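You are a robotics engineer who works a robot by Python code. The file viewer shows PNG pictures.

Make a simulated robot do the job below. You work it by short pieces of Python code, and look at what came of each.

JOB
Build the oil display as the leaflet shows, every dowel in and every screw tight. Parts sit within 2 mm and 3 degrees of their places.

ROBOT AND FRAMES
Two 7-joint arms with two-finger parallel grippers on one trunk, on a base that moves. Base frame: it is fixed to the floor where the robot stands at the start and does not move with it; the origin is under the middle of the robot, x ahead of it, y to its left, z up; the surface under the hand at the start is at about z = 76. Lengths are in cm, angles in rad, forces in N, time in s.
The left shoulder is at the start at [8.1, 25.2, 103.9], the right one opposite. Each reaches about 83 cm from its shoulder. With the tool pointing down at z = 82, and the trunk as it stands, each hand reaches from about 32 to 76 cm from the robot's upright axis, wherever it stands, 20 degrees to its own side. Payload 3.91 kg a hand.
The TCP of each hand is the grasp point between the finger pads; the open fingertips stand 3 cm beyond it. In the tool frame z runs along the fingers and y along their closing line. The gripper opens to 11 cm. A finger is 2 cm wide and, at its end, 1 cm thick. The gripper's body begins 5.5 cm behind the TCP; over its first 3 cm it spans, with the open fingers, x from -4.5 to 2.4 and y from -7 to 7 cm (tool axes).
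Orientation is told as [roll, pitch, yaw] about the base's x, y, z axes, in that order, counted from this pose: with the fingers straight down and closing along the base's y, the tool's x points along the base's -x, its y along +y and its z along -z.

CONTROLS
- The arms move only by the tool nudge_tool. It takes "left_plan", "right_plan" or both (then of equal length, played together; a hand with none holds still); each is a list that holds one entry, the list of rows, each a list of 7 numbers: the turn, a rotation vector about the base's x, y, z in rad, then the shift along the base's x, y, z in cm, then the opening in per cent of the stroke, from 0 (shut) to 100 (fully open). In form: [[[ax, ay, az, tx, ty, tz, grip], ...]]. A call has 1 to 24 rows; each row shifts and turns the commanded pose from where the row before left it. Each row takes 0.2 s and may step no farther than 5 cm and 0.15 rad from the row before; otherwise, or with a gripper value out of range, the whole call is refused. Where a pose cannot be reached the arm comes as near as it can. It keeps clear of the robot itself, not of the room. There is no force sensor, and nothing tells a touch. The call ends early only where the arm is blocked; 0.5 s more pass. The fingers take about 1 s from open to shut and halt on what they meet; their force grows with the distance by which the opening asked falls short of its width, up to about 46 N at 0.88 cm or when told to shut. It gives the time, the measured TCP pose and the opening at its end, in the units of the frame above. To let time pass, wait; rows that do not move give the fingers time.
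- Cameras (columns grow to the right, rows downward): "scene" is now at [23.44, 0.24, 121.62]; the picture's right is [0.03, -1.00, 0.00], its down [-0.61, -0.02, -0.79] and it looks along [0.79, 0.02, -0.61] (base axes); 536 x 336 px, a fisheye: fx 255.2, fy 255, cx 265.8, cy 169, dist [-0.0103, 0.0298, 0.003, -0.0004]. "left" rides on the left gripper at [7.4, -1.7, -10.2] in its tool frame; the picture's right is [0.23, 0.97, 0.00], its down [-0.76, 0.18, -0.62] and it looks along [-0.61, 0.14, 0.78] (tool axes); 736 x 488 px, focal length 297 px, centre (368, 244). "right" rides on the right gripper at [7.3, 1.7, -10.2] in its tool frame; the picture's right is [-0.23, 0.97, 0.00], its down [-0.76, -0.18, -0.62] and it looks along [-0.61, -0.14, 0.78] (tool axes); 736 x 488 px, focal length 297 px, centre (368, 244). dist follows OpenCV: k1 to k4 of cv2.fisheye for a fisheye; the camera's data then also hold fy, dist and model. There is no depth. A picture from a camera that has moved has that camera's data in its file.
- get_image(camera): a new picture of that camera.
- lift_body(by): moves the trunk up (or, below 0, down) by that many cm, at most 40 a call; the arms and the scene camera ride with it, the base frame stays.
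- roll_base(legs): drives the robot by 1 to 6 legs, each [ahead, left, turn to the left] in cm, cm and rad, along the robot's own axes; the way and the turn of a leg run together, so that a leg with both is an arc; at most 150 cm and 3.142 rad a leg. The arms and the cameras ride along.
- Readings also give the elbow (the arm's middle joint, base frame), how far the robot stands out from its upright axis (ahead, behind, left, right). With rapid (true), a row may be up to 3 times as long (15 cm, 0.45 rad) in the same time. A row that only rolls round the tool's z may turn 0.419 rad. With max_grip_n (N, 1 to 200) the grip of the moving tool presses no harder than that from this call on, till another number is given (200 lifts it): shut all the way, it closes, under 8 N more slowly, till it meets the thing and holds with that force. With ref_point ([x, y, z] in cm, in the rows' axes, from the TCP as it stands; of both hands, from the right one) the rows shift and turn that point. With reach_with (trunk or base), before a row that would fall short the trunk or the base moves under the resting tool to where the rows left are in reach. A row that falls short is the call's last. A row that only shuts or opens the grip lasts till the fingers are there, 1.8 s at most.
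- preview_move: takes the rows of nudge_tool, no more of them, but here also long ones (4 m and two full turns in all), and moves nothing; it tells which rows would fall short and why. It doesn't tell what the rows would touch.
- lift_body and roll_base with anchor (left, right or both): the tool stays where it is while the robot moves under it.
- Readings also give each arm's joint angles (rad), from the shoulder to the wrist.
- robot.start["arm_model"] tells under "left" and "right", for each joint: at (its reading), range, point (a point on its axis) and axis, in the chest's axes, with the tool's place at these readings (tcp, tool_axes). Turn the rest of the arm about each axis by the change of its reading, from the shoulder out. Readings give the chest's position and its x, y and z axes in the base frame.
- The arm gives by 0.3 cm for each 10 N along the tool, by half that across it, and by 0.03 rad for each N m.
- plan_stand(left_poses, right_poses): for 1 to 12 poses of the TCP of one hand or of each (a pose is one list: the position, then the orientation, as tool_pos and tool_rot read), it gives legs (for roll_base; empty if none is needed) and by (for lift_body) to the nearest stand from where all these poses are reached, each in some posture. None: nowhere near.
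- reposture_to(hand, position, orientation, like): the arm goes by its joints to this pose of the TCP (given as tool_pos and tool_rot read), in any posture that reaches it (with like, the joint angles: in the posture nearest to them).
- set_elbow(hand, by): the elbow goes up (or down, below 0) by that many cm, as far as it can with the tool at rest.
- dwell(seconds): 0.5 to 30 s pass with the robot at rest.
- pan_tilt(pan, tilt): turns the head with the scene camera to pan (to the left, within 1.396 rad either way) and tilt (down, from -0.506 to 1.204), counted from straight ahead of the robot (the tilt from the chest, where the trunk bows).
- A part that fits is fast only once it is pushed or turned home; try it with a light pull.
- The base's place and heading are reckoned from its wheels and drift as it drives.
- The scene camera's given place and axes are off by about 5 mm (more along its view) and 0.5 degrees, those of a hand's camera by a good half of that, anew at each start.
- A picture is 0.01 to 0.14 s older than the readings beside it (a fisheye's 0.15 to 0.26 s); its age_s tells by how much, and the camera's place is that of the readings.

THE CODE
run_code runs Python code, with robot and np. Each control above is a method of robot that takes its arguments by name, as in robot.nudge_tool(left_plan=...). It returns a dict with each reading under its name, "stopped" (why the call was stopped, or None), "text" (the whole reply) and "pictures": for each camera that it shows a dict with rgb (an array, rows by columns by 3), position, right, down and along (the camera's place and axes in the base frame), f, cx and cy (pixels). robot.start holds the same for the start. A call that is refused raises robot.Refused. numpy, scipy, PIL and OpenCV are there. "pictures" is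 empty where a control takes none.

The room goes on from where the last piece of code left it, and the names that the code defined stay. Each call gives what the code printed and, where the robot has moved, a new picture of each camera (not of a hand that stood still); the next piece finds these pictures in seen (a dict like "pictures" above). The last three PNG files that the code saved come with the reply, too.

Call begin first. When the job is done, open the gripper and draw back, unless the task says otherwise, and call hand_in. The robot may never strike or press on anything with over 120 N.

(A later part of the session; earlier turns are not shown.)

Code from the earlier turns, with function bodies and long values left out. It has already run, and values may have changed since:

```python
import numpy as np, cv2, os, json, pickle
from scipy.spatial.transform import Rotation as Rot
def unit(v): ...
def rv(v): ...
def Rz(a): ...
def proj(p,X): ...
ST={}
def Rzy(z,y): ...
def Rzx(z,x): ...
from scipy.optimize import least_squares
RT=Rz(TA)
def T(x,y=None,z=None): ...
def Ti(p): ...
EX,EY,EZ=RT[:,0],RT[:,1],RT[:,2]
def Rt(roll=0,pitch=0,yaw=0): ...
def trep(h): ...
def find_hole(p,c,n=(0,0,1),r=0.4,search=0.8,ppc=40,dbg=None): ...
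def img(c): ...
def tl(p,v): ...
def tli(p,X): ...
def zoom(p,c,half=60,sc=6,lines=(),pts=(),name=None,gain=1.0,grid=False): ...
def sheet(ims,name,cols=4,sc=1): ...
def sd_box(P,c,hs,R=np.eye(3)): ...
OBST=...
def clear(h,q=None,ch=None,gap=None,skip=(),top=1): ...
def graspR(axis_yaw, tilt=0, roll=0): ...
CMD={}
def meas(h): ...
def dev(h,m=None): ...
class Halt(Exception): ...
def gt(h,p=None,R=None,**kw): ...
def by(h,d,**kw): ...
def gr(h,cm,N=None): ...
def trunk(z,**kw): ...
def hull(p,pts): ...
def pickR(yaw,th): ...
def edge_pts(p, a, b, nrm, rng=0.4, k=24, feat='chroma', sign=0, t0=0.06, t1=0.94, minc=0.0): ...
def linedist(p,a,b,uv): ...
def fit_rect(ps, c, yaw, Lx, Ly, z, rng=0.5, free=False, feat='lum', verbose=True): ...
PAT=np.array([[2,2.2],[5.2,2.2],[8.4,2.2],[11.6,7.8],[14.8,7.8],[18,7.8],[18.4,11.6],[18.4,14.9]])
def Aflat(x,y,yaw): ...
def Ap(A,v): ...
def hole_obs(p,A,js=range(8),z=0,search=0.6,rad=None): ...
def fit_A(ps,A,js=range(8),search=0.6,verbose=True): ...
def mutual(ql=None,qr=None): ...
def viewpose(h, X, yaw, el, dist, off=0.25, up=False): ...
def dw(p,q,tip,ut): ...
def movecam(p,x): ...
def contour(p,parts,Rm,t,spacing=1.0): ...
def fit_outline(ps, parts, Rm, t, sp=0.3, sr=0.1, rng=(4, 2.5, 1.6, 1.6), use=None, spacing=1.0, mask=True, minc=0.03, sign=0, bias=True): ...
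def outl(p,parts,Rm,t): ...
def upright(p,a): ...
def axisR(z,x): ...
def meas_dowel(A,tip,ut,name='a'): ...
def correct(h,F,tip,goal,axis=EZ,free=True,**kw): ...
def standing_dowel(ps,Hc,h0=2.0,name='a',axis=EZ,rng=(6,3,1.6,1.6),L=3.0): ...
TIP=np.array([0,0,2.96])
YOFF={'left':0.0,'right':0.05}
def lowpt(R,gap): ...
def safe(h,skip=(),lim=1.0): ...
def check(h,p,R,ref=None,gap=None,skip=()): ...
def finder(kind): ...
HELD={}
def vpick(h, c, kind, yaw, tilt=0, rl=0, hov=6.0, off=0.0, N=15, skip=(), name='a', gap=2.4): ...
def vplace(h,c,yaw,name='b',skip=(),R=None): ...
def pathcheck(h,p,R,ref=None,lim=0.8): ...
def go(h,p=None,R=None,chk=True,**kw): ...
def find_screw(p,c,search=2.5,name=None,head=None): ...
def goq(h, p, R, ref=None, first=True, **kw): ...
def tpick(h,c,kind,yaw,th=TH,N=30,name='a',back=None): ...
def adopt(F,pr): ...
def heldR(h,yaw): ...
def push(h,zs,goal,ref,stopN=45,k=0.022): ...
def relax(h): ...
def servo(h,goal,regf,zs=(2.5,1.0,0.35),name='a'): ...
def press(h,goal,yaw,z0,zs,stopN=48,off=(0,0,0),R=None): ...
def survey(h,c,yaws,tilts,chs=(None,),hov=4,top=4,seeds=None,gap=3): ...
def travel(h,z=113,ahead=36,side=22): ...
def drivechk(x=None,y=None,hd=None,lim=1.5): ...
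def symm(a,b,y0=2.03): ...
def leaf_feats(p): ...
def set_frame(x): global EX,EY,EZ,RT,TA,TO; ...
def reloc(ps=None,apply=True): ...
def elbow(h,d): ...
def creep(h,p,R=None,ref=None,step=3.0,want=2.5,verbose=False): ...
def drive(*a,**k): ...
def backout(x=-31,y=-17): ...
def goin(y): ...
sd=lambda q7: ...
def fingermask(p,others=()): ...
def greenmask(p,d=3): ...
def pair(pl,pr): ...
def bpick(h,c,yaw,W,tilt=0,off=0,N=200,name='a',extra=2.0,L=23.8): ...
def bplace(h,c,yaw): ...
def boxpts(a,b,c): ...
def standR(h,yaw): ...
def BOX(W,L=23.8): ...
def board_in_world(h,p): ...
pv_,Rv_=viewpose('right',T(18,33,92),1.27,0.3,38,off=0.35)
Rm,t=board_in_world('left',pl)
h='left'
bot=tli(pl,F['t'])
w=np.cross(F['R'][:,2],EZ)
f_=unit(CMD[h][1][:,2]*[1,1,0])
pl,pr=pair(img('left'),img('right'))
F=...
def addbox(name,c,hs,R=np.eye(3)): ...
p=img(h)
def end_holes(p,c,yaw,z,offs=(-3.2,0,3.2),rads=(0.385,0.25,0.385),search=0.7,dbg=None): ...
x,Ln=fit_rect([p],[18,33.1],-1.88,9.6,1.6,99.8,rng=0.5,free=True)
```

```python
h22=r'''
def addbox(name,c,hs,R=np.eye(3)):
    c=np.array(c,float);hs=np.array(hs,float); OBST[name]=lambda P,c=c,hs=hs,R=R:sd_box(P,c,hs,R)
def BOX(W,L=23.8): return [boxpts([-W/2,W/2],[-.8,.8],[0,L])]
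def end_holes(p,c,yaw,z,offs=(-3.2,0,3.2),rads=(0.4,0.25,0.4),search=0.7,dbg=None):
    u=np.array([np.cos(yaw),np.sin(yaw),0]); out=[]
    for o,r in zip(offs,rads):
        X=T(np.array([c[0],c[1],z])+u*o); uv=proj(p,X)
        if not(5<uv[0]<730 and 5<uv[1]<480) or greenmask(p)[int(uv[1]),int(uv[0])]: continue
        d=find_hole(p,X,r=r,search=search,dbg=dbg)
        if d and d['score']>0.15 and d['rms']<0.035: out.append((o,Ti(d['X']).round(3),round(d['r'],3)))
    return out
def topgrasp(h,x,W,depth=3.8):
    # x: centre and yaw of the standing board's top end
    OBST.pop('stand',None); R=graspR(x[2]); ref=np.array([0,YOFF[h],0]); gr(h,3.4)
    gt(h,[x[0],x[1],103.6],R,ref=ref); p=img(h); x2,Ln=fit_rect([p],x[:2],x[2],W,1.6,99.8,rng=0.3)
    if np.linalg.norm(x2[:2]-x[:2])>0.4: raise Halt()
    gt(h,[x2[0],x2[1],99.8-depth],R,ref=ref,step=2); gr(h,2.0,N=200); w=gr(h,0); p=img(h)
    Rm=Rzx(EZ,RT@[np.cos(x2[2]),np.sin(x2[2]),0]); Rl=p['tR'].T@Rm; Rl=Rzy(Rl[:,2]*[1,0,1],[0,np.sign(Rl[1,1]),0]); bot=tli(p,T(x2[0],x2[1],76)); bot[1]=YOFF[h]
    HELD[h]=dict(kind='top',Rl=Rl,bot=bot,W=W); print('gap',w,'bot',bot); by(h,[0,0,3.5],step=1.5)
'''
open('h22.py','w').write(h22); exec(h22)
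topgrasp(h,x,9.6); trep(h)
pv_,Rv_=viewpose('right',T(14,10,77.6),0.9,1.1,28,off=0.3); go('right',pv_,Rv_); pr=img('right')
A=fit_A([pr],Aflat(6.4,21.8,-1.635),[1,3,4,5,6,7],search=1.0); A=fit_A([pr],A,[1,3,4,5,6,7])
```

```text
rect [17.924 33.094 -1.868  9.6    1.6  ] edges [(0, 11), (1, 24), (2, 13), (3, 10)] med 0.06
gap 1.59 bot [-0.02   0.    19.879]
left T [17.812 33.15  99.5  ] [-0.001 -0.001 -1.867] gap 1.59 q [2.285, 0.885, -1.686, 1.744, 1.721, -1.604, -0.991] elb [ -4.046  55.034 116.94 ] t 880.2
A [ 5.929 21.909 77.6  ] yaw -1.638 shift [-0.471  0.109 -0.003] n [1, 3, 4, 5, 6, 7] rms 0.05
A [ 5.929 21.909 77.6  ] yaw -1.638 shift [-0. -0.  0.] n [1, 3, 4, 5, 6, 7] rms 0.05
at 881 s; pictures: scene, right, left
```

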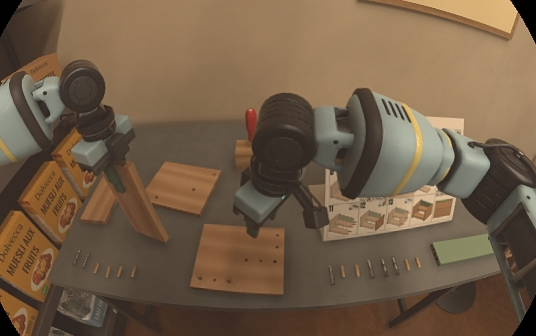

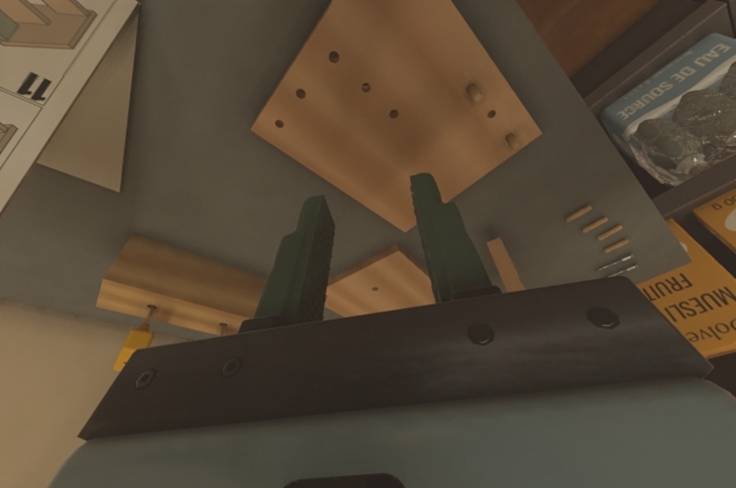

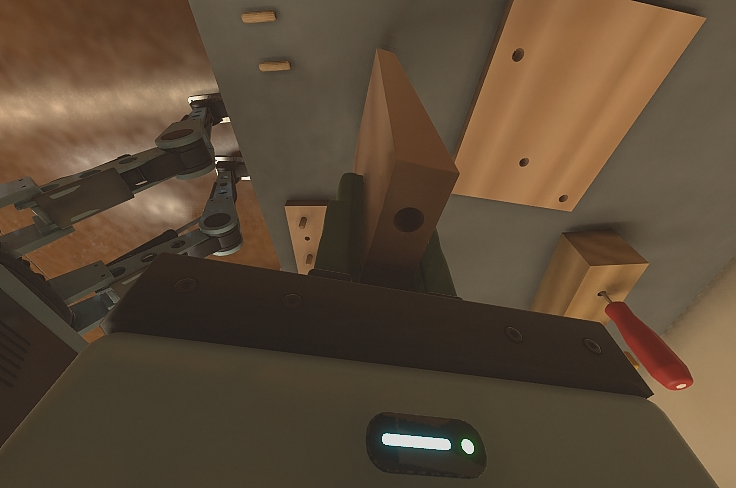

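```python
h23=r'''
def addmask(p,parts,Rm,t,grow=5):
    m=greenmask(p).astype(np.uint8); m2=np.zeros_like(m)
    for P in parts:
        W=P@Rm.T+t
        if ((W-p['position'])@p['along']).min()>0.5: cv2.fillConvexPoly(m2,np.clip(hull(p,W),-3000,3000).round().astype(np.int32),1)
    q=dict(p); q['mask']=(m|cv2.dilate(m2,np.ones((grow,grow))))>0; return q
def regA2(p,A,js,occl=(),z=0,sp=0.1,sr=0.003,rad=None,edges=(0,1,2,3),verbose=True):
    q=p
    for parts,Rm,t in occl: q=addmask(q,parts,Rm,t)
    M=greenmask(q); vis=[]
    for j in js:
        uv=proj(p,Ap(A,[*PAT[j],z]))
        if 8<uv[0]<728 and 8<uv[1]<480 and not M[int(uv[1])-4:int(uv[1])+5,int(uv[0])-6:int(uv[0])+7].any(): vis.append(j)
    O=hole_obs(p,A,vis,z=z,rad=rad,search=0.5); X=np.array([Ap(A,[*PAT[j],z]) for _,j,_ in O]).reshape(-1,3); uv=np.array([o[2] for o in O]).reshape(-1,2)
    C=[Ap(A,[d,hh,z]) for d,hh in ((0,0),(20,0),(20,17),(0,17))]; cen=np.mean(C,0); x=np.zeros(6)
    for it in range(2):
        qq=movecam(q,x); E=[]
        for i in edges:
            a,b=C[i],C[(i+1)%4]; n=unit((a+b)/2-cen); e=edge_pts(qq,a,b,n,0.5 if it==0 else 0.3,feat='lum',sign=-1,minc=0.08)
            if len(e)>3: E.append((a,b,e))
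        def f(x):
            m=movecam(p,x); r=[(np.atleast_2d(proj(m,X))-uv).ravel()/0.2] if len(X) else []
            return np.concatenate(r+[linedist(m,a,b,e)/0.6 for a,b,e in E]+[x[:3]/sp,x[3:]/sr])
        s_=least_squares(f,x,loss='cauchy',x_scale=[.1]*3+[.003]*3); x=s_.x
    if verbose: print(' reg',p.get('h'),[o[1] for o in O],[len(e[2]) for e in E],(x[:3]@RT).round(2),x[3:].round(4),'med',np.median(abs(s_.fun[:-6])).round(2))
    return movecam(p,x)
def held_board(h,p):
    H=HELD[h]; return p['tR']@H['Rl'],tl(p,H['bot'])
def board_goal(h,A,dh,along):
    Rg=A[1] if along=='d' else A[1]@Rz(np.pi/2); cur=CMD[h][1]@HELD[h]['Rl']
    if Rg[:,0]@cur[:,0]<0: Rg=Rg@Rz(np.pi)
    return Rg,Ap(A,[dh[0],dh[1],0])
def meas_board(h,A,dh,along,js,occl=(),name='a',zmax=9):
    pl,pr=pair(img('left'),img('right')); own=pl if h=='left' else pr; parts=BOX(HELD[h]['W']); Rm,t=held_board(h,own)
    pl,pr=[regA2(p,A,js,[(parts,Rm,t)]+list(occl)) for p in (pl,pr)]; own=pl if h=='left' else pr; Rm,t=held_board(h,own)
    ps=[pl,pr]
    for o in occl: ps=[addmask(p,*o) if len(o)==3 and o[0] is not None and False else p for p in ps]
    F=fit_outline(ps,parts,Rm,t,sp=0.15,sr=0.006,spacing=2,rng=(4,2.5,1.8),use=lambda k,X:X[2]<zmax or ps[k] is own)
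    Rg,g=board_goal(h,A,dh,along); er=Rot.from_matrix(F['R']@Rg.T).as_rotvec()@A[1]
    print('bottom-goal (d,h,z)',((F['t']-g)@A[1]).round(3),'rot',er.round(4),'fit',F['x'].round(3),F['n'],round(F['med'],2))
    if name: sheet([upright(p,zoom(p,g+[0,0,2],(110,70),3.6,outl(p,parts,F['R'],F['t'])+[Ap(A,[[0,0,0],[20,0,0],[20,17,0],[0,17,0],[0,0,0]])],gain=1.4)) for p in ps],name)
    return F,own,Rg,g
def board_fix(h,F,own,Rg,g,z,**kw):
    bot=tli(own,F['t']); cur=CMD[h][0]+CMD[h][1]@bot
    go(h,cur+g+[0,0,z]-F['t'],Rg@F['R'].T@CMD[h][1],ref=bot,step=1.0,chk=False,**kw); return bot
'''
open('h23.py','w').write(h23); exec(h23)
Rg,g=board_goal(h,A,[5.2,2.2],'d')
pv_,Rv_=viewpose('right',g+[0,0,1],0.75,0.35,28,off=0.25); print(check('right',pv_,Rv_))
gr('right',0); gt('right',[4,-2,100],Rt(0,-0.6,0.75)); go('right',pv_,Rv_)
by(h,[0,0,1.5]); go(h,g+[0,0,4],Rg@HELD[h]['Rl'].T,ref=HELD[h]['bot']); go(h,g+[0,0,2.8],ref=HELD[h]['bot']); print(mutual())
F,own,Rg,g=meas_board(h,A,[5.2,2.2],'d',[1,3,4,5,6,7])
```

```text
(np.float64(2.0533618481831994), (13.3, 'table', 'body'), array([ 1.98,  0.38, -2.08,  2.48,  0.08, -1.3 ,  1.7 ]))
DEV right [ 4.706 -6.699  9.758] [-0.218  0.232 -0.   ] ['right hand out of reach, approached as far as the arm can: row 1 (row 1: joint 4 at its end (1 is at the shoulder); short by 1.7 cm and 0.052 rad)']
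right T [ 3.26  -0.954 98.63 ] [-0.002 -0.652  0.751] gap 0.0 q [2.0, 0.721, -1.414, 2.513, 1.072, -1.339, 1.054] elb [ -1.996 -39.526 110.19 ] t 884.2
Traceback (most recent call last):
  File "code95", line 52, in <module>
    gr('right',0); gt('right',[4,-2,100],Rt(0,-0.6,0.75)); go('right',pv_,Rv_)
                                                           ~~^^^^^^^^^^^^^^^^^
Halt
at 884 s; pictures: scene, right
```

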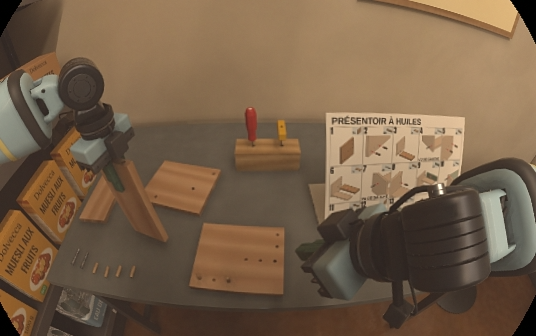

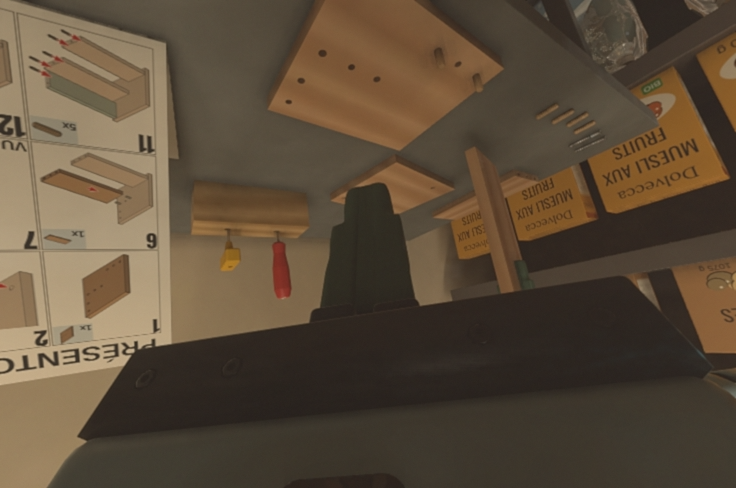

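```python
by(h,[0,0,2]); drivechk(-43,7)
gt('right',[6,2,96],Rt(0,-0.2,0.75)); pr=img('right'); A=fit_A([pr],A,[1,3,4,5,6,7],search=1.0)
Rg,g=board_goal(h,A,[5.2,2.2],'d')
pv_,Rv_=viewpose('right',g+[0,0,1],0.75,0.35,28,off=0.25); print(check('right',pv_,Rv_)); go('right',pv_,Rv_)
go(h,g+[0,0,4],Rg@HELD[h]['Rl'].T,ref=HELD[h]['bot']); go(h,g+[0,0,2.8],ref=HELD[h]['bot']); print(mutual())
F,own,Rg,g=meas_board(h,A,[5.2,2.2],'d',[1,3,4,5,6,7])
```

```text
base (array([-42.988,   6.736]), np.float64(-0.023966020659018372)) took 1.4
A [ 6.086 21.897 77.6  ] yaw -1.6367 shift [ 0.157 -0.012  0.001] n [1, 3, 4, 5, 6, 7] rms 0.11
(np.float64(6.097488209031384e-05), (14.5, 'table', 'body'), array([ 1.46,  0.62, -1.46,  2.34,  0.26, -1.13,  1.02]))
(13.2, 'body', 'body')
 reg left [] [16, 24, 24] [ 0.17 -0.1  -0.08] [-0.    -0.001 -0.   ] med 0.08
 reg right [1, 3, 4, 5, 6, 7] [24, 24, 23, 8] [ 0.14 -0.11  0.02] [0.    0.002 0.001] med 0.17
bottom-goal (d,h,z) [ 0.106 -0.035  2.682] rot [-0.003 -0.001 -0.003] fit [-0.06  -0.032 -0.018 -0.001 -0.001 -0.002 -0.167 -0.333] [158, 123] 0.08
at 891 s; pictures: scene, right, left, a.png
```

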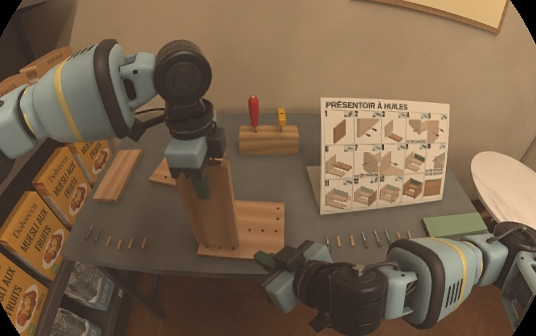

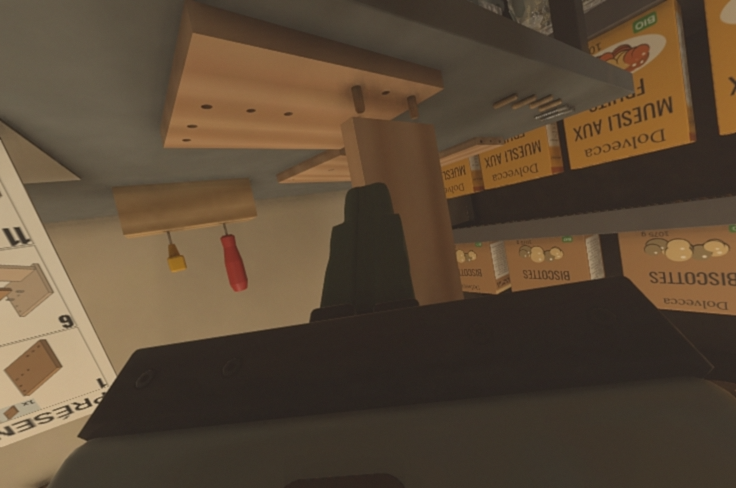

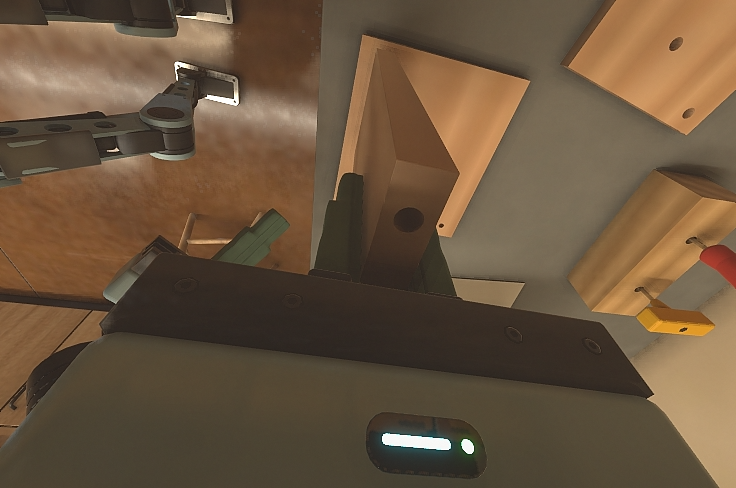

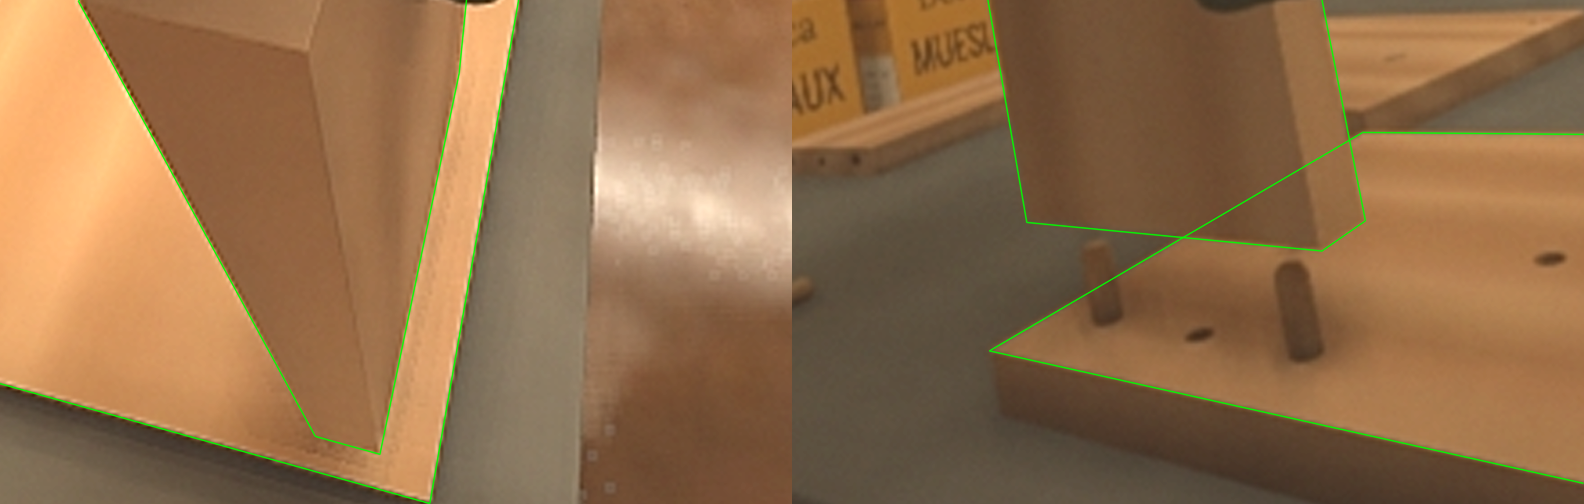

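```python
bot=board_fix(h,F,own,Rg,g,2.15)
F,own,Rg,g=meas_board(h,A,[5.2,2.2],'d',[1,3,4,5,6,7],name=None)
bot=board_fix(h,F,own,Rg,g,1.95,free=False); G=CMD[h][0]+CMD[h][1]@bot-[0,0,1.95]
o=push(h,[1.6,1.3,1.0,0.7,0.4,0.1,-0.2,-0.5],G,bot,50,k=0.03); print(dev(h))
F,own,Rg,g=meas_board(h,A,[5.2,2.2],'d',[3,4,5,6,7])
```

```text
reg left [] [15, 24, 24] [ 0.11 -0.19 -0.02] [-0.001 -0.001 -0.   ] med 0.09
 reg right [1, 3, 4, 5, 6, 7] [24, 24, 23, 6] [ 0.14 -0.11  0.01] [0.001 0.002 0.001] med 0.13
bottom-goal (d,h,z) [-0.007  0.014  2.189] rot [-0.003 -0.001 -0.003] fit [-0.064 -0.033 -0.007 -0.    -0.001 -0.002 -0.175 -0.347] [162, 126] 0.09
  cmd 1.60 at 1.56  -1 N [-0.09 -0.01];  cmd 1.30 at 1.51  6 N [-0.07  0.  ];  cmd 1.00 at 1.46  15 N [-0.14 -0.02];  cmd 0.70 at 1.27  19 N [-0.06 -0.07];  cmd 0.40 at 1.29  29 N [-0.   -0.14];  cmd 0.10 at 1.22  37 N [ 0.03 -0.04];  cmd -0.20 at 1.13  44 N [-0.08 -0.06];  cmd -0.50 at 1.05  51 N [ 0.01 -0.12];
(array([ 0.045, -0.071,  1.621]), array([ 0.   , -0.   ,  0.002]))
 reg left [] [15, 24, 24] [ 0.06 -0.09 -0.08] [ 0.    -0.001 -0.003] med 0.12
 reg right [3, 4, 5, 6, 7] [24, 24, 23, 4] [ 0.06 -0.01  0.08] [-0.     0.001 -0.002] med 0.1
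bottom-goal (d,h,z) [ 0.053 -0.001  1.047] rot [0.003 0.002 0.003] fit [-0.049 -0.046  0.001 -0.001 -0.001 -0.    -0.043 -0.561] [160, 132] 0.09
at 896 s; pictures: scene, left, a.png
```

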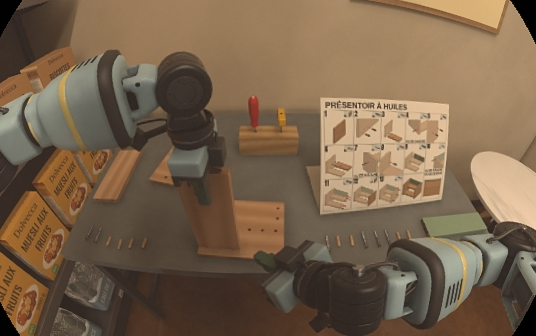

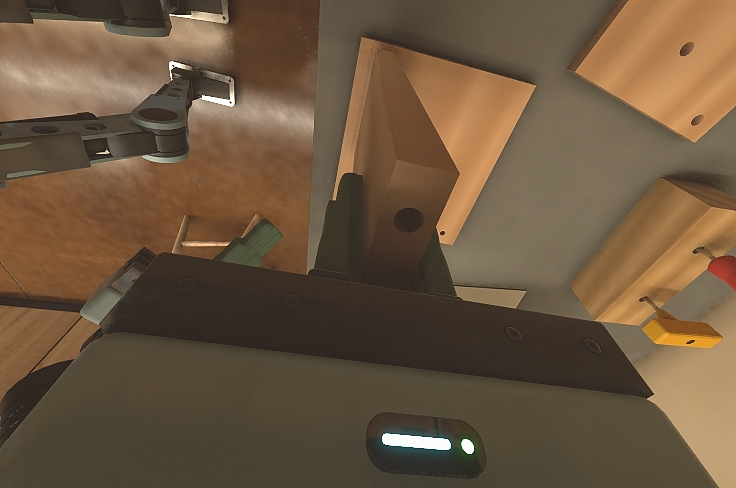

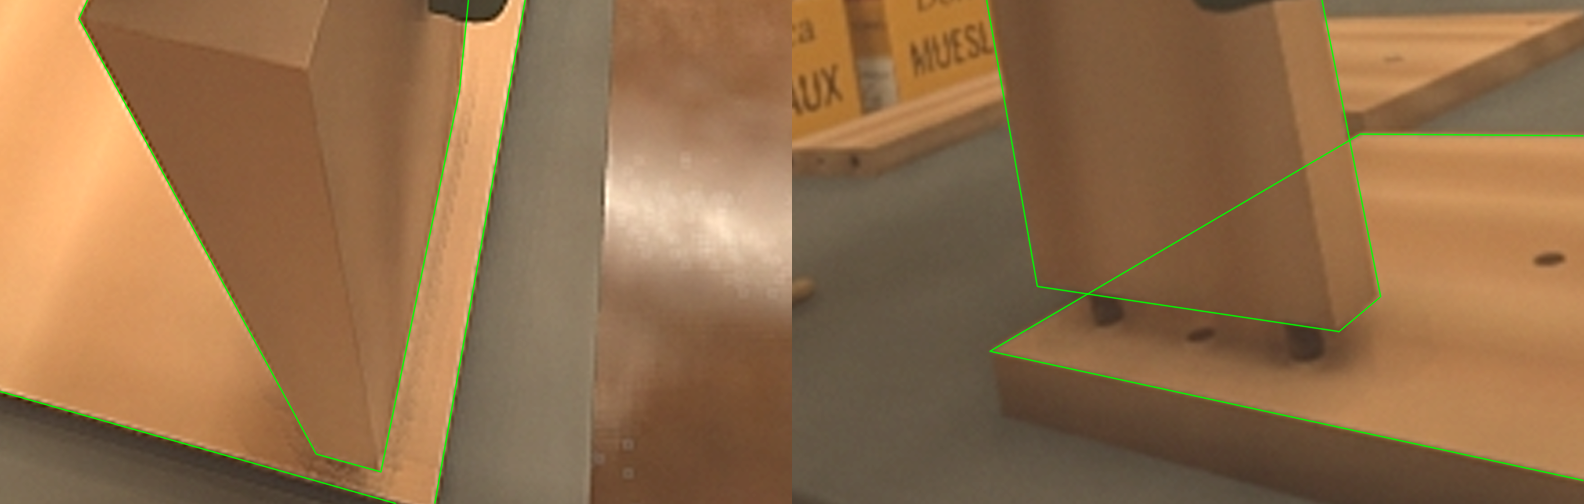

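```python
o=push(h,[-0.8,-1.1,-1.4,-1.7,-2.0,-2.3,-2.55],G,bot,78,k=0.03); print(dev(h),ST['left_finger_gap'])
relax(h)
F,own,Rg,g=meas_board(h,A,[5.2,2.2],'d',[3,4,5,6,7])
```

```text
cmd -0.80 at 0.88  56 N [ 0.04 -0.08];  cmd -1.10 at 0.84  64 N [ 0.05 -0.07];  cmd -1.40 at 0.74  71 N [-0.03 -0.14];  cmd -1.70 at 0.68  79 N [-0.05 -0.15];
(array([-0.05 , -0.155,  2.391]), array([-0.001,  0.001, -0.001])) 1.59
 reg left [] [15, 24, 24] [ 0.12 -0.1  -0.06] [-0.    -0.002 -0.003] med 0.07
 reg right [3, 4, 5, 6, 7] [24, 24, 22] [0.13 0.03 0.01] [-0.     0.001 -0.003] med 0.09
bottom-goal (d,h,z) [ 0.035 -0.007  0.741] rot [0.002 0.002 0.001] fit [-0.101 -0.054  0.042 -0.001  0.001  0.    -0.079 -0.414] [159, 136] 0.09
at 899 s; pictures: scene, left, a.png
```

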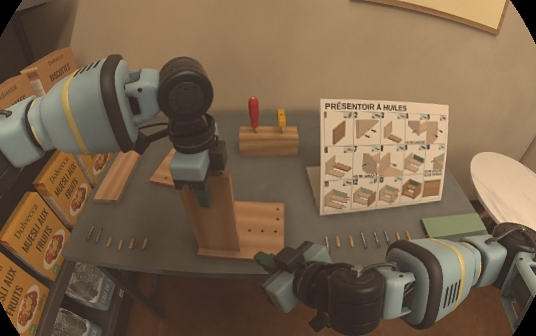

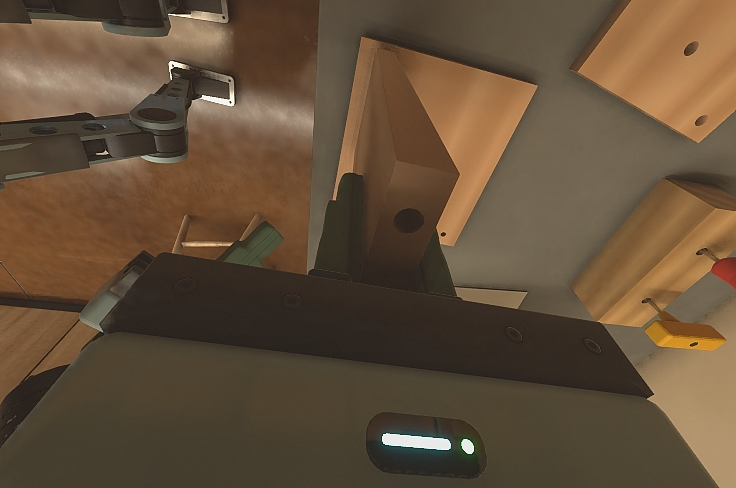

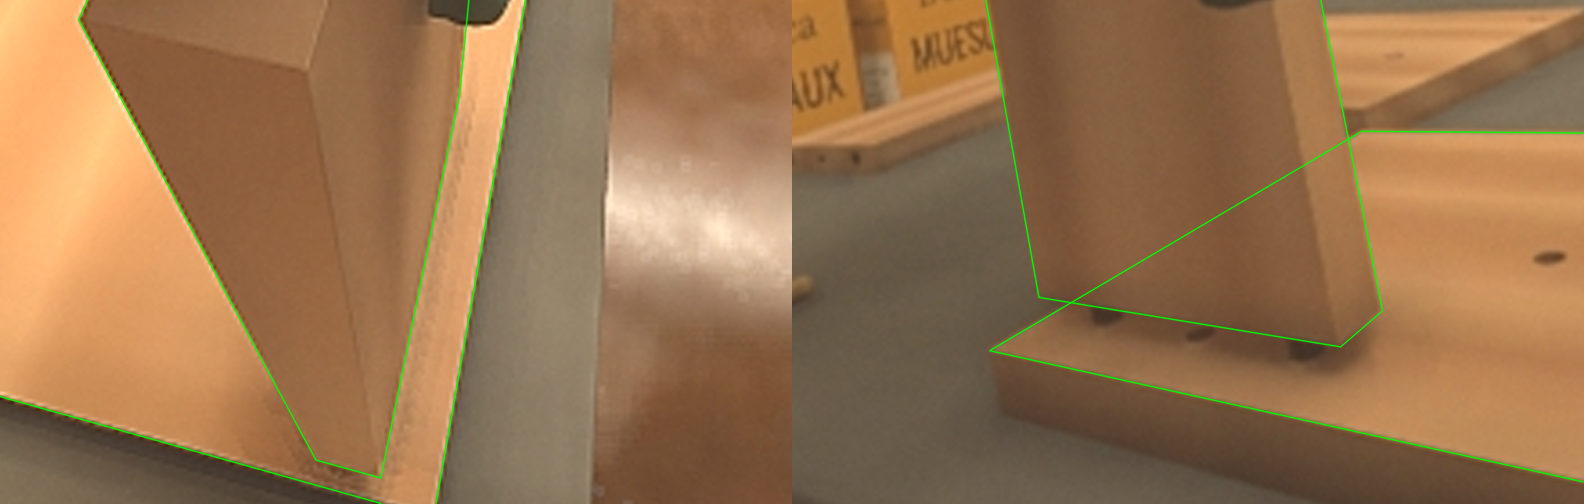

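```python
ed=A[1][:,0]
def zbot(): m=meas(h); return (m[0]+m[1]@bot-G)[2]
z0=zbot(); go(h,G+[0,0,z0-2.3],ref=bot,free=False,chk=False,step=0.5); print(zbot())
for k in range(3):
    for s_ in (1,-1):
        go(h,CMD[h][0]+ed*s_*0.18,free=False,chk=False); z=zbot(); e=dev(h); go(h,CMD[h][0]-ed*s_*0.18,free=False,chk=False); print(s_,round(z,2),e)
relax(h)
F,own,Rg,g=meas_board(h,A,[5.2,2.2],'d',[3,4,5,6,7],name=None)
```

```text
0.6619595858448832
1 0.65 (array([-0.031, -0.016,  2.282]), array([-0.001,  0.003, -0.001]))
-1 0.65 (array([-0.046, -0.295,  2.262]), array([-0.006,  0.001, -0.002]))
1 0.66 (array([ 0.044, -0.038,  2.322]), array([-0.002,  0.001, -0.001]))
-1 0.55 (array([ 0.102, -0.209,  2.182]), array([-0.006, -0.001, -0.003]))
1 0.6 (array([0.029, 0.021, 2.212]), array([-0.003,  0.001, -0.003]))
-1 0.57 (array([ 0.004, -0.284,  2.202]), array([-0.005,  0.001, -0.003]))
 reg left [] [15, 24, 24] [ 0.1  -0.24 -0.01] [-0.    -0.    -0.004] med 0.11
 reg right [3, 4, 5, 6, 7] [24, 24, 22] [-0.04 -0.04  0.04] [-0.001  0.001 -0.004] med 0.06
bottom-goal (d,h,z) [0.041 0.001 0.653] rot [-0.001  0.     0.002] fit [-0.142 -0.051  0.039 -0.002  0.003  0.001 -0.054 -0.448] [160, 134] 0.1
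at 905 s; pictures: scene
```

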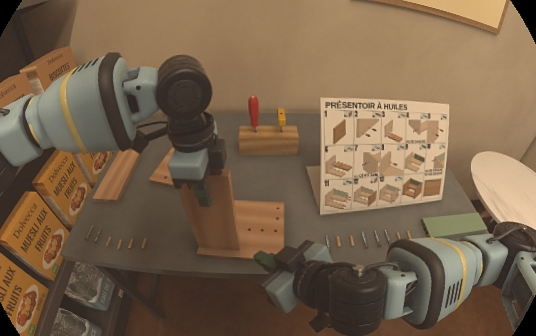

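```python
def rock(h,G,bot,ed,amp,N,cycles,stop=0.03):
    zb=lambda:(lambda m:(m[0]+m[1]@bot-G)[2])(meas(h)); z=zb(); z0=z; c0=CMD[h][0]+CMD[h][1]@bot; log=[]
    for k in range(cycles):
        for s_ in (1,-1):
            t=c0.copy(); t[2]=G[2]+z-N*0.03; go(h,t,ref=bot,free=False,chk=False,step=0.5); go(h,t+ed*s_*amp,ref=bot,free=False,chk=False); e=dev(h); z=zb(); log.append(round(float(z),2))
        if z<stop: break
    go(h,t,ref=bot,free=False,chk=False); print(log,e); relax(h)
rock(h,G,bot,ed,0.32,83,5)
F,own,Rg,g=meas_board(h,A,[5.2,2.2],'d',[3,4,5,6,7])
```

```text
[0.32, 0.25, 0.13, 0.04, -0.16, -0.32] (array([ 0.116, -0.502,  2.378]), array([-0.014,  0.003,  0.   ]))
 reg left [] [15, 24, 24] [ 0.03 -0.17 -0.01] [ 0.     0.001 -0.003] med 0.14
 reg right [3, 4, 5, 6, 7] [24, 24, 20] [-0.01 -0.06  0.03] [-0.     0.    -0.004] med 0.09
bottom-goal (d,h,z) [ 0.034 -0.004  0.047] rot [-0.001  0.003 -0.001] fit [-0.449 -0.052  0.331 -0.003  0.014 -0.002 -0.299 -0.372] [156, 135] 0.13
at 914 s; pictures: scene, left, a.png
```

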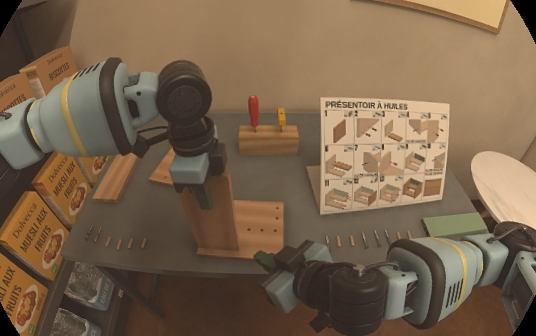

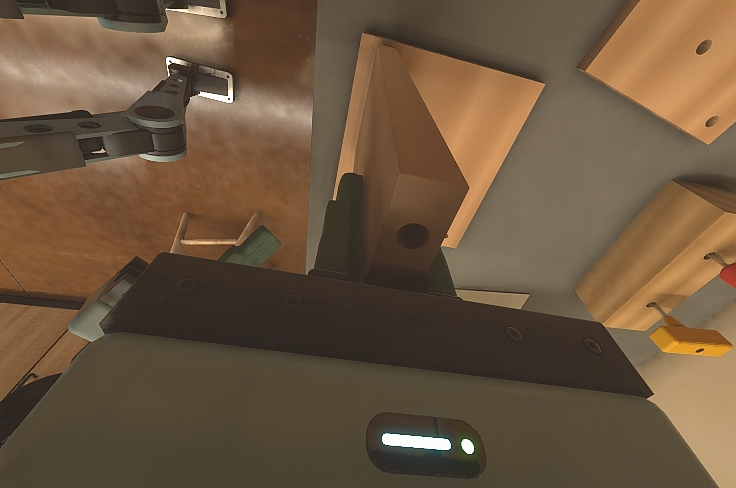

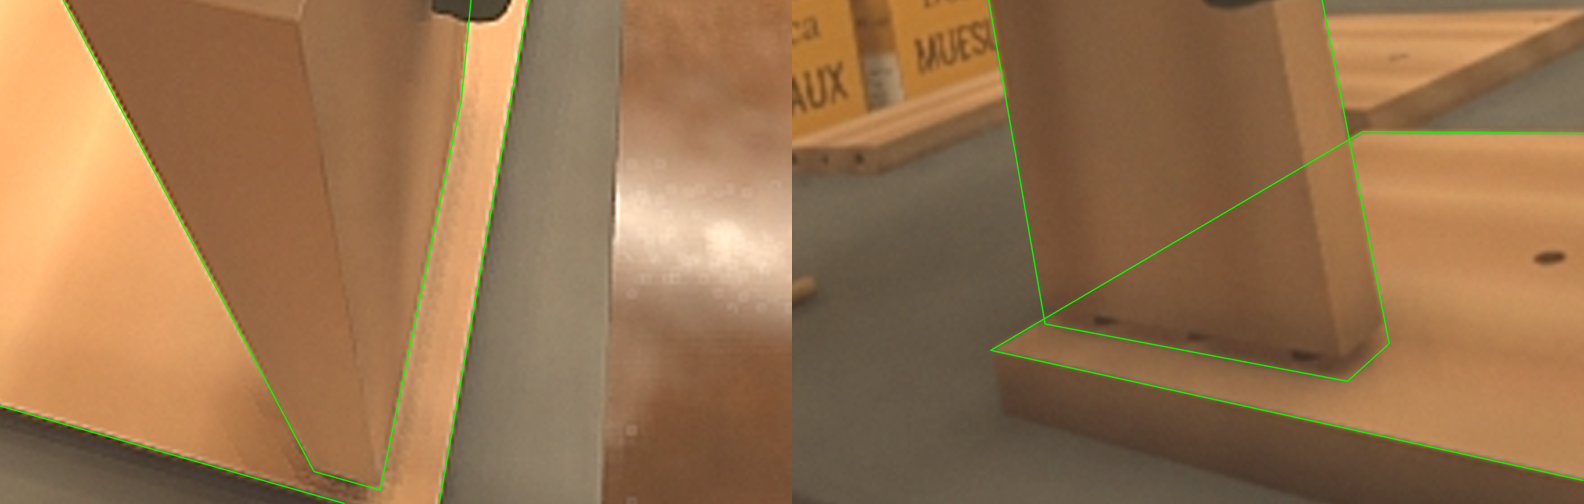

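```python
gr(h,4); by(h,[0,0,10],step=2); gr(h,0)
Rp=Rzx(-EZ,-A[1][:,0]); ref=TIP+[0,YOFF[h],0]; top0=Ap(A,[5.2,2.2,23.8])
def tap(h,X,R,N,z0,steps=(8,),verbose=True):
    # press the shut fingertips on X (nominal surface point), z0: height expected above X; gives heights at a light touch before and under load
    ref=TIP+[0,YOFF[h],0]; zz=lambda:(lambda m:(m[0]+m[1]@TIP-X)[2])(meas(h))
    go(h,X+[0,0,z0+0.8],R,ref=ref,chk=False); go(h,X+[0,0,z0-0.35],ref=ref,free=False,chk=False,step=0.6); z=zz(); log=[(round(float(z),2),int((z-z0+0.35)/0.03))]
    for n in N:
        c=z-n*0.03; go(h,X+[0,0,c],ref=ref,free=False,chk=False,step=0.5); z=zz(); log.append((round(float(z),2),int((z-c)/0.03)))
    go(h,X+[0,0,z+1.0],ref=ref,free=False,chk=False,step=1.0)
    if verbose: print(log)
    return z
z=0.5
for dd in (3.2,-3.2,3.2,-3.2): z=tap(h,top0+A[1][:,0]*dd,Rp,[60,90],z)
```

```text
[(0.49, 11), (0.42, 57), (0.41, 89)]
[(0.47, 13), (0.54, 62), (0.42, 85)]
[(0.38, 10), (0.39, 60), (0.44, 91)]
[(0.4, 10), (0.4, 60), (0.36, 88)]
at 933 s; pictures: scene, left
```

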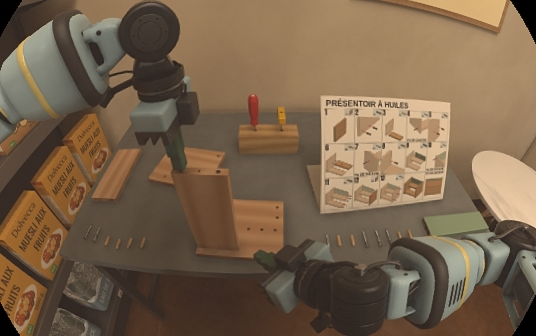

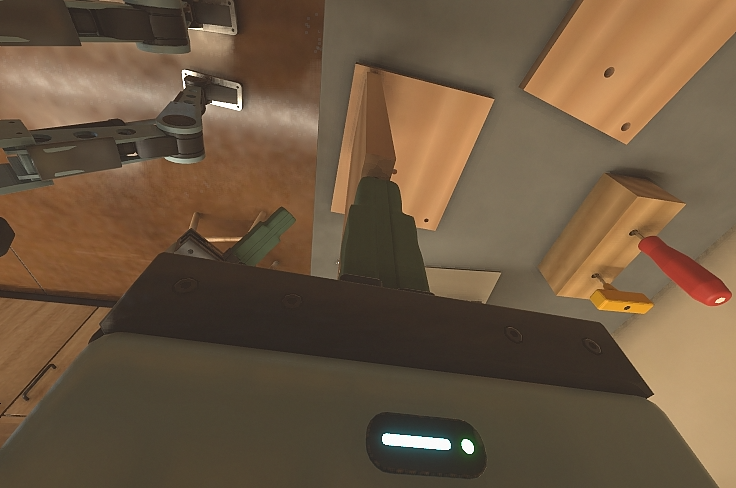

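```python
h24=r'''
PARTS={'A':([0,20],[0,17],[-1.6,0]),'s1':([0.4,10],[1.4,3.0],[0,23.8]),'s2':([10,19.6],[7.0,8.6],[0,23.8]),'rail':([17.6,19.2],[9.95,16.55],[0,23.8]),'B':([0,20],[0,17],[23.8,25.4])}
BUILT=['A','s1']
def setasm(A):
    global AT
    AT=(Ti(A[0]),RT.T@A[1])
    for k in PARTS: OBST.pop(k,None)
    for k in BUILT:
        b=np.array(PARTS[k],float); addbox(k,AT[0]+AT[1]@b.mean(1),(b[:,1]-b[:,0])/2,AT[1])
def getasm(): return (T(AT[0]),RT@AT[1])
def noasm():
    for k in PARTS: OBST.pop(k,None)
def asmparts(ks=None): return [boxpts(*PARTS[k]) for k in (ks or BUILT)]
def wire(A,ks=None):
    o=[]
    for k in ks or BUILT:
        P=Ap(A,boxpts(*PARTS[k])); o+=[P[[0,1,3,2,0,4,5,7,6,4]],P[[1,5]],P[[3,7]],P[[2,6]]]
    return o
'''
open('h24.py','w').write(h24); exec(h24)
setasm(A); by(h,[0,0,5],chk=False); gt(h,[8,32,112]); gt(h,[0,32,114],Rt(0,-0.3,-0.5)); by('right',[0,-8,10]); travel('right',z=116)
trunk(119); drivechk(-20,10); reloc(); trep('left'); trep('right')
h='right'; gr(h,11); gt(h,[36,-4,114],graspR(0.8)); gt(h,[47.4,1.0,101],graspR(1.57)); trep(h); print(clear(h,top=3)); pk1=img(h)
pv_,Rv_=viewpose('left',T(47.4,0.3,88),-0.55,0.35,30,off=0.3); print(check('left',pv_,Rv_),Ti(pv_))
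```

```text
DEV right [ 0.165  1.936 -2.418] [ 0.001 -0.003 -0.002] ['right hand out of reach, approached as far as the arm can: row 4 (row 4: joint 4 at its end (1 is at the shoulder); short by 3.1 cm and 0.0 rad)']
right T [-1.119 -0.352 96.43 ] [ 0.    -0.974  0.747] gap 0.0 q [1.806, 0.846, -1.501, 2.512, 0.548, -1.063, 1.084] elb [-13.742 -41.815 105.56 ] t 939.0
Traceback (most recent call last):
  File "code102", line 22, in <module>
    setasm(A); by(h,[0,0,5],chk=False); gt(h,[8,32,112]); gt(h,[0,32,114],Rt(0,-0.3,-0.5)); by('right',[0,-8,10]); travel('right',z=116)
                                                                                            ~~^^^^^^^^^^^^^^^^^^^
Halt
at 939 s; pictures: scene, right, left
```

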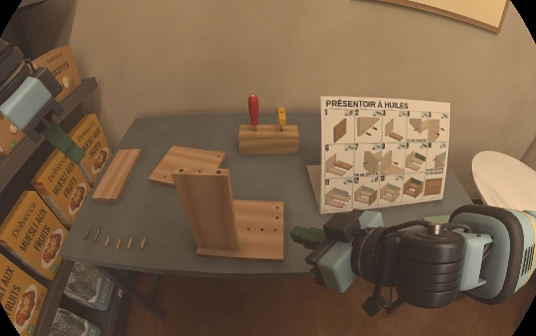

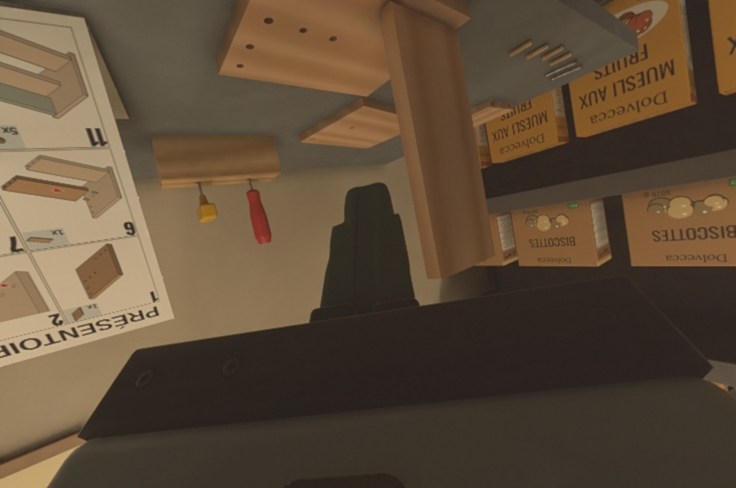

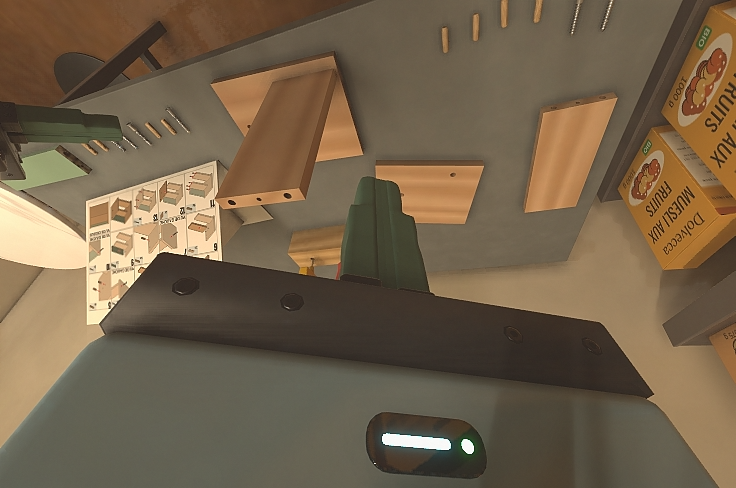

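```python
gt('right',[2,-6,102],Rt(0,-0.4,0.4)); gt('right',[-3,-15,114],Rt(0,-0.3,0)); gt('left',[-3,28,114],Rt(0,-0.3,0))
trunk(119); drivechk(-19,9); reloc(); trep('left'); trep('right')
h='right'; gr(h,11); gt(h,[36,-4,116],graspR(0.8)); gt(h,[47.4,1.0,102],graspR(1.57)); trep(h); print(clear(h,top=3)); pk1=img(h)
pv_,Rv_=viewpose('left',T(47.4,0.3,88),-0.8,0.35,32,off=0.3); print(check('left',pv_,Rv_),Ti(pv_))
```

```text
chest [-39.972   6.94  119.88 ]
base (array([-18.748,   8.979]), np.float64(-0.017966020659018367)) took 2.2
reloc [-0.072  0.429  0.002] 695 med 0.26
left T [ 21.42   30.344 120.3  ] [-0.005 -0.3    0.006] gap 0.02 q [2.079, 0.848, -1.038, 2.171, 1.721, -1.97, 1.347] elb [ 10.636  57.023 123.69 ] t 946.6
right T [ 21.45  -12.541 120.25 ] [-0.001 -0.3    0.006] gap 0.0 q [2.018, 0.791, -0.979, 2.142, 1.677, -2.012, 1.306] elb [ 10.238 -38.315 122.67 ] t 946.6
right T [ 47.33    1.143 102.09 ] [0.   0.   1.57] gap 10.99 q [1.953, -0.108, -1.513, 0.379, 1.527, -1.611, -1.1] elb [ 18.652 -10.261 120.12 ] t 951.7
[(8.7, 'red', 'finger'), (9.1, 'key', 'finger'), (10.3, 'leaflet', 'finger')]
(np.float64(5.728267120856485e-05), (7.7, 'red', 'finger'), array([ 1.55,  0.68, -1.37,  1.91,  0.83, -0.8 ,  0.58])) [36.889 14.056 98.489]
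at 952 s; pictures: scene, right, left
```

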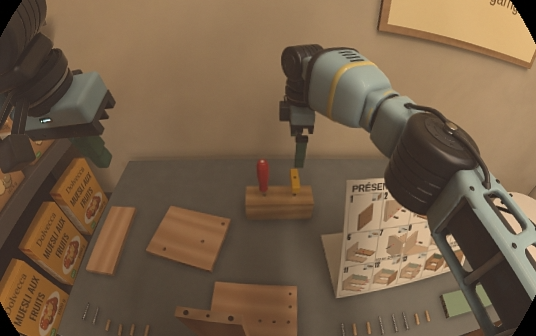

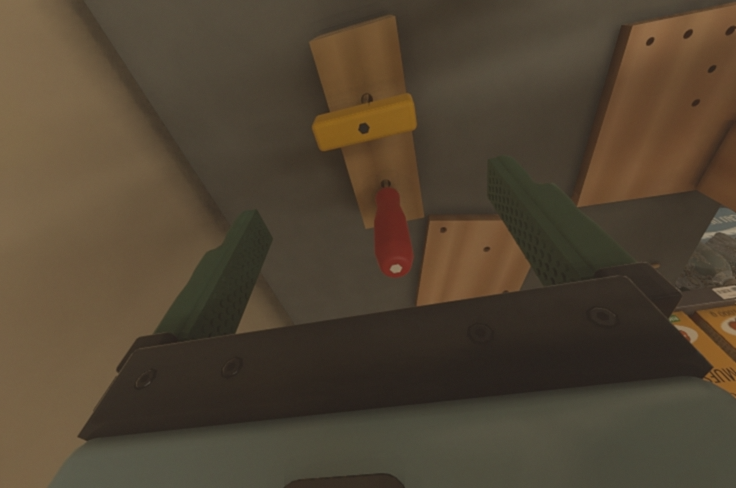

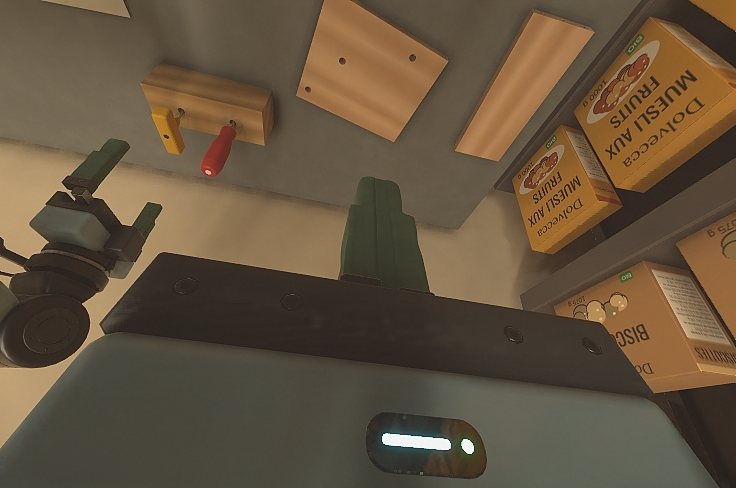

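```python
drivechk(-15,9); gt(h,[47.4,1.0,104],graspR(1.57))
gt('left',[30,24,108],Rt(0,-0.7,-0.8)); pv_,Rv_=viewpose('left',T(47.4,0.3,87),-0.75,0.25,27,off=0.25); print(check('left',pv_,Rv_)); go('left',pv_,Rv_); pk2=img('left'); print(mutual())
gt(h,[47.4,2.0,98],graspR(1.57)); pk1=img(h); pk2=img('left')
sheet([zoom(pk1,T(47.4,0.3,88),(80,70),5,grid=True,gain=1.4),zoom(pk2,T(47.4,0.3,87),(80,70),5,grid=True,gain=1.3)],'a')
```

```text
base (array([-14.984,   9.719]), np.float64(-0.02497424851463209)) took 1.5
(np.float64(0.000158597305543722), (4.1, 'red', 'finger'), array([ 1.24,  0.58, -1.18,  1.93,  0.44, -0.79,  0.66]))
(9.6, 'finger', 'finger')
at 958 s; pictures: scene, right, left, a.png
```

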